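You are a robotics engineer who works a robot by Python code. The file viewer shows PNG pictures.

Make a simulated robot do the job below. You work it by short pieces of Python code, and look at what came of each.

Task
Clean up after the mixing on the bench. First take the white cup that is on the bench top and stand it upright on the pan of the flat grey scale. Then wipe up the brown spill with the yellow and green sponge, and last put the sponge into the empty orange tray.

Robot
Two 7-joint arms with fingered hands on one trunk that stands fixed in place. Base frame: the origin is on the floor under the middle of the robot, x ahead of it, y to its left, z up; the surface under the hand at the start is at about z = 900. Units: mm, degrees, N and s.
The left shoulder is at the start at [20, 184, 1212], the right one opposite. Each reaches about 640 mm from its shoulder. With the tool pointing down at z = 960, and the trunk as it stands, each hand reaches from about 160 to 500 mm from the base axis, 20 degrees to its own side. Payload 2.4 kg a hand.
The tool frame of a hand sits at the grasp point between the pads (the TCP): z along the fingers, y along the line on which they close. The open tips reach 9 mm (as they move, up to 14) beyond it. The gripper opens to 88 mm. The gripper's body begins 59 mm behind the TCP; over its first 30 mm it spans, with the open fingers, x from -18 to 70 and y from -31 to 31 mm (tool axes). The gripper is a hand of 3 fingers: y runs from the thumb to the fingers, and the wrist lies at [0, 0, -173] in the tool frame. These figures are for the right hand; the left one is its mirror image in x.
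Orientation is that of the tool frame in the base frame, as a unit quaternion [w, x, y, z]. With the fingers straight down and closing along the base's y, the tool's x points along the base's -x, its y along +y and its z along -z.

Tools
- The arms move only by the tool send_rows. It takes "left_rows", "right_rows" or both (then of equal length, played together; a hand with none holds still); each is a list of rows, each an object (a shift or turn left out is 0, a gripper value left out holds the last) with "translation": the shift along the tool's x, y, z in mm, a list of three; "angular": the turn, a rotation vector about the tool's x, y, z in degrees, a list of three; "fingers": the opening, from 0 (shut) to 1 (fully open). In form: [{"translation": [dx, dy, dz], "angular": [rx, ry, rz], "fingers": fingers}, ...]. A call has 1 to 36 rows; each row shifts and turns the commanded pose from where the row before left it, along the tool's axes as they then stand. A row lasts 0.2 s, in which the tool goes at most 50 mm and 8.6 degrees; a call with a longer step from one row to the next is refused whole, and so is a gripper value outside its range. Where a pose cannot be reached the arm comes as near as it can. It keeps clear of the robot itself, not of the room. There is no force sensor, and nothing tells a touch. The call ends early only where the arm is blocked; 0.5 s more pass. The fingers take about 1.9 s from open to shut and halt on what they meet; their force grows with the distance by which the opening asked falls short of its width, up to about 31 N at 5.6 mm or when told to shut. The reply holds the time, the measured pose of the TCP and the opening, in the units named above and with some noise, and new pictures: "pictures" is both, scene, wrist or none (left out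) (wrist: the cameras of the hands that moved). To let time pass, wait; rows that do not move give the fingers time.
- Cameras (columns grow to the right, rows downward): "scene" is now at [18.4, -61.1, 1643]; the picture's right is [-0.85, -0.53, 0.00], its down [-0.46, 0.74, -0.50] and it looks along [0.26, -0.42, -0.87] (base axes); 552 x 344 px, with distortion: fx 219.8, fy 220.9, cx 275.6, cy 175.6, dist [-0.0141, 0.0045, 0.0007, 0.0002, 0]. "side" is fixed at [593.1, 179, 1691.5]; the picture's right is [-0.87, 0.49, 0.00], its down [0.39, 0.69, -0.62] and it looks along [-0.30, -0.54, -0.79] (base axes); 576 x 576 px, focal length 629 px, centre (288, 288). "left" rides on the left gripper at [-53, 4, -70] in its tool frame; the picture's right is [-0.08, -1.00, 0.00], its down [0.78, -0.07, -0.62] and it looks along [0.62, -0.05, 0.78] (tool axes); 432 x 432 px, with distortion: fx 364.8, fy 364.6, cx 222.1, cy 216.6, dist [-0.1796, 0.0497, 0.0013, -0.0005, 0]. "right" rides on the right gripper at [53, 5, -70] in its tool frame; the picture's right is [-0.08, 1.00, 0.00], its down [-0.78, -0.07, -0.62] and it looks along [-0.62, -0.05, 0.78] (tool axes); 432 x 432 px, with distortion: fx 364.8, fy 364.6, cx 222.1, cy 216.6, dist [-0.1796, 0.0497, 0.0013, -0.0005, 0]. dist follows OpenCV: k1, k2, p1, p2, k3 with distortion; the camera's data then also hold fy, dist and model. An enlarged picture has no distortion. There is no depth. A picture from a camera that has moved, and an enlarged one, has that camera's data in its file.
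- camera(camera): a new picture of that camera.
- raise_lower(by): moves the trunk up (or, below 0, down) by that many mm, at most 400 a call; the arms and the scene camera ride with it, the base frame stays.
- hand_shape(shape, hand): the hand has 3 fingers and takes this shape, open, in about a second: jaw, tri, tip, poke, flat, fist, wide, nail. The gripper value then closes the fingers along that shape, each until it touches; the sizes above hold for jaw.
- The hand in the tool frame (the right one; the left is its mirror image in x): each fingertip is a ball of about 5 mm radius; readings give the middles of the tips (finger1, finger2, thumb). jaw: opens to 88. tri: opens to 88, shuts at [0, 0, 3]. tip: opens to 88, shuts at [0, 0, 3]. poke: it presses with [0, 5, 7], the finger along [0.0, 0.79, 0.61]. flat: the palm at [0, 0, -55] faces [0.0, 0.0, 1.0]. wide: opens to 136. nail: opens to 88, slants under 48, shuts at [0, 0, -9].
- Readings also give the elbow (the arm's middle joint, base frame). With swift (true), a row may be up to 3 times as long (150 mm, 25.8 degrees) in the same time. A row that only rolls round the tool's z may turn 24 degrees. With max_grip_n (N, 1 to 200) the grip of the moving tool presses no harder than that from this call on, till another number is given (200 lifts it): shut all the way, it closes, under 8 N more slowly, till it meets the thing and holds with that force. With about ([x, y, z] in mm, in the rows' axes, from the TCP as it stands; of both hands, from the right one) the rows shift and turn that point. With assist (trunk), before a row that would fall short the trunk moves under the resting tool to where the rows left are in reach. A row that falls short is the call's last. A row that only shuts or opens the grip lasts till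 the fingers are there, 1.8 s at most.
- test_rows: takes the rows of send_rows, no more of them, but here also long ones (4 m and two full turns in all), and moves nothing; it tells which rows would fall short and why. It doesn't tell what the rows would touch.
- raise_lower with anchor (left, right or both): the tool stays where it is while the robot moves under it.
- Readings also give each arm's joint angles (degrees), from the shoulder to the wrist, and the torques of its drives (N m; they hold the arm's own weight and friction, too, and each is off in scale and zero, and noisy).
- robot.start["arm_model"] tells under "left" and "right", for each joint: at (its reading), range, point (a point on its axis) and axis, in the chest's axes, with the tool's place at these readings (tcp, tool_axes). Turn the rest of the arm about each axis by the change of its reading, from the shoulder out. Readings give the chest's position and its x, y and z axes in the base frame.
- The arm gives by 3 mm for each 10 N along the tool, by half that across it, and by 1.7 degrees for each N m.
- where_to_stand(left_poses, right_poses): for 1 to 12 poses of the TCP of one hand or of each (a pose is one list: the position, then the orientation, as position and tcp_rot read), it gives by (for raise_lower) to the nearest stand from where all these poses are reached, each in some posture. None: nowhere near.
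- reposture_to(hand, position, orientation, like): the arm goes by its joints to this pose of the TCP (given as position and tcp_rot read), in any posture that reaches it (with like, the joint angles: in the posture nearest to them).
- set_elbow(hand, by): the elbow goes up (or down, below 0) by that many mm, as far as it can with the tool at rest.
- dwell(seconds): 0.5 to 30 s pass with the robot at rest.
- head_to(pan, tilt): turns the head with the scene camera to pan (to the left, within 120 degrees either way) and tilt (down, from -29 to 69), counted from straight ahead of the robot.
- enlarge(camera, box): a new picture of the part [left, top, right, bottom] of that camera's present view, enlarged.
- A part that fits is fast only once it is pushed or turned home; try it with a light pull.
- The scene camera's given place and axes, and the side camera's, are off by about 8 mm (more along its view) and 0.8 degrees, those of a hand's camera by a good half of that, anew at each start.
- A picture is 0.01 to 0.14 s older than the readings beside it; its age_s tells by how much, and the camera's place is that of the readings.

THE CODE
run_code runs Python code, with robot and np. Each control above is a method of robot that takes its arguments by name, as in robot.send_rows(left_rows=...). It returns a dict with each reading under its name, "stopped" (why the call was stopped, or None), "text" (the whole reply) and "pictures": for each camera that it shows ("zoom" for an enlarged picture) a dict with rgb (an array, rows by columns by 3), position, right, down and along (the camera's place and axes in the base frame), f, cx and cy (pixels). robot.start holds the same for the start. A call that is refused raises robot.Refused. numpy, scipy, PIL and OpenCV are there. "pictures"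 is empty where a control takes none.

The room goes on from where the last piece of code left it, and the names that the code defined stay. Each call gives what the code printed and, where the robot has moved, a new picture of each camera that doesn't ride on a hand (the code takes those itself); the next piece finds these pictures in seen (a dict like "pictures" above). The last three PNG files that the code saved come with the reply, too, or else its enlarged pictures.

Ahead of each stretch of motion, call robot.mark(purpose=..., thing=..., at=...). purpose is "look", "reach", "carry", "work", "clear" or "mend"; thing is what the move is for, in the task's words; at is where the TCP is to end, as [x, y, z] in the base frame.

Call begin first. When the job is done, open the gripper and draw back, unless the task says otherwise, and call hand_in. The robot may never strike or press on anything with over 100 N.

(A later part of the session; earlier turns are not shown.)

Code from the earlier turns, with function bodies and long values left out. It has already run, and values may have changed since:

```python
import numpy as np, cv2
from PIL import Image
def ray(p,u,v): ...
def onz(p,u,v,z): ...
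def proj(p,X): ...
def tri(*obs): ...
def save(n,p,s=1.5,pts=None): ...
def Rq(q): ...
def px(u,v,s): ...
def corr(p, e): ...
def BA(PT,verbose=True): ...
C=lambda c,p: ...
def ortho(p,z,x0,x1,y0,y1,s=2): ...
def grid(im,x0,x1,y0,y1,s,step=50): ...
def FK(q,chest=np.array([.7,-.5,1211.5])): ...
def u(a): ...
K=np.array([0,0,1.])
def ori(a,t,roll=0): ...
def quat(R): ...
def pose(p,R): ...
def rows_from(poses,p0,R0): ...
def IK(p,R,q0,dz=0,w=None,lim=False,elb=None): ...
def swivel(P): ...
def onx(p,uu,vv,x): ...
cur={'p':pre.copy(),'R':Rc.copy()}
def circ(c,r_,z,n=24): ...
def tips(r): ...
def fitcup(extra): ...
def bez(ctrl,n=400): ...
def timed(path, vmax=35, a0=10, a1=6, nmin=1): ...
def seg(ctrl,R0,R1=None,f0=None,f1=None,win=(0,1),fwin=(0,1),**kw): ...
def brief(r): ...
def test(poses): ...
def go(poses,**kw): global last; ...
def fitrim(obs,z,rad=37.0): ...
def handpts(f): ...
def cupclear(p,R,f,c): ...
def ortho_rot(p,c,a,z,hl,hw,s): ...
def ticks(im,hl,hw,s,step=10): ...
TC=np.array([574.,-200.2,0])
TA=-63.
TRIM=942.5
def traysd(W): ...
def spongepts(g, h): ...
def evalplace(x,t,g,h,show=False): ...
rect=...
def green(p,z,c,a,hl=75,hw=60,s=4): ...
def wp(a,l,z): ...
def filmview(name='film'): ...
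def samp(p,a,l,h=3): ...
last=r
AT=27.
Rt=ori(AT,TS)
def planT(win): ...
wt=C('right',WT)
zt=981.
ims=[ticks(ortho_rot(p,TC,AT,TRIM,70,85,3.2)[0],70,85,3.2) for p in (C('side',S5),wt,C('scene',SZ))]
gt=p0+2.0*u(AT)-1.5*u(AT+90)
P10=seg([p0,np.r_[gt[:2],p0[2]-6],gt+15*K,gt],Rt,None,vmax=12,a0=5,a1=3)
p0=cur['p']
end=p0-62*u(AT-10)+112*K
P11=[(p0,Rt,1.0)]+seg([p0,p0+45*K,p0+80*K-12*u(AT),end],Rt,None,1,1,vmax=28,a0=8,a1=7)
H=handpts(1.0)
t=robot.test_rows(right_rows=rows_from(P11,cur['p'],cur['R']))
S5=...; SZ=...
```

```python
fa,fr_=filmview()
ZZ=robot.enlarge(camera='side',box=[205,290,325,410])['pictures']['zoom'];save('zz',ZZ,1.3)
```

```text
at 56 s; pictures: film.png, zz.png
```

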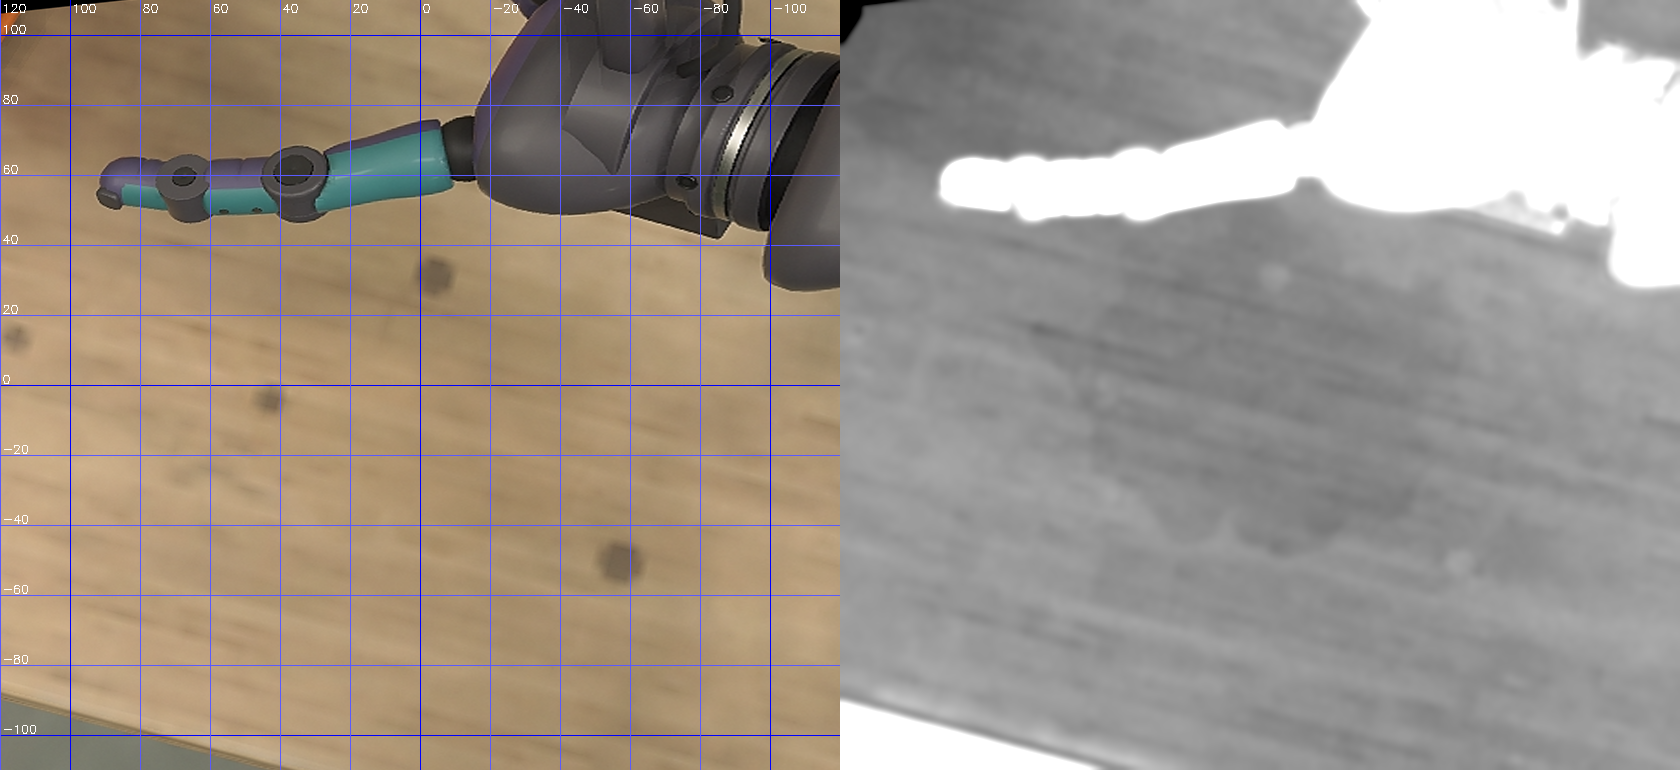

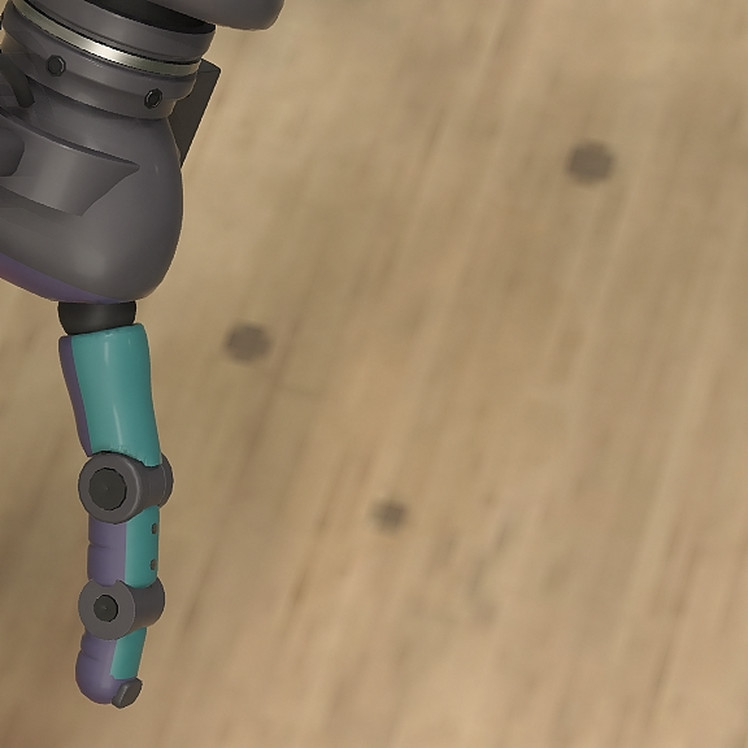

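Request:
hand_in()

```text
Handed in.
```

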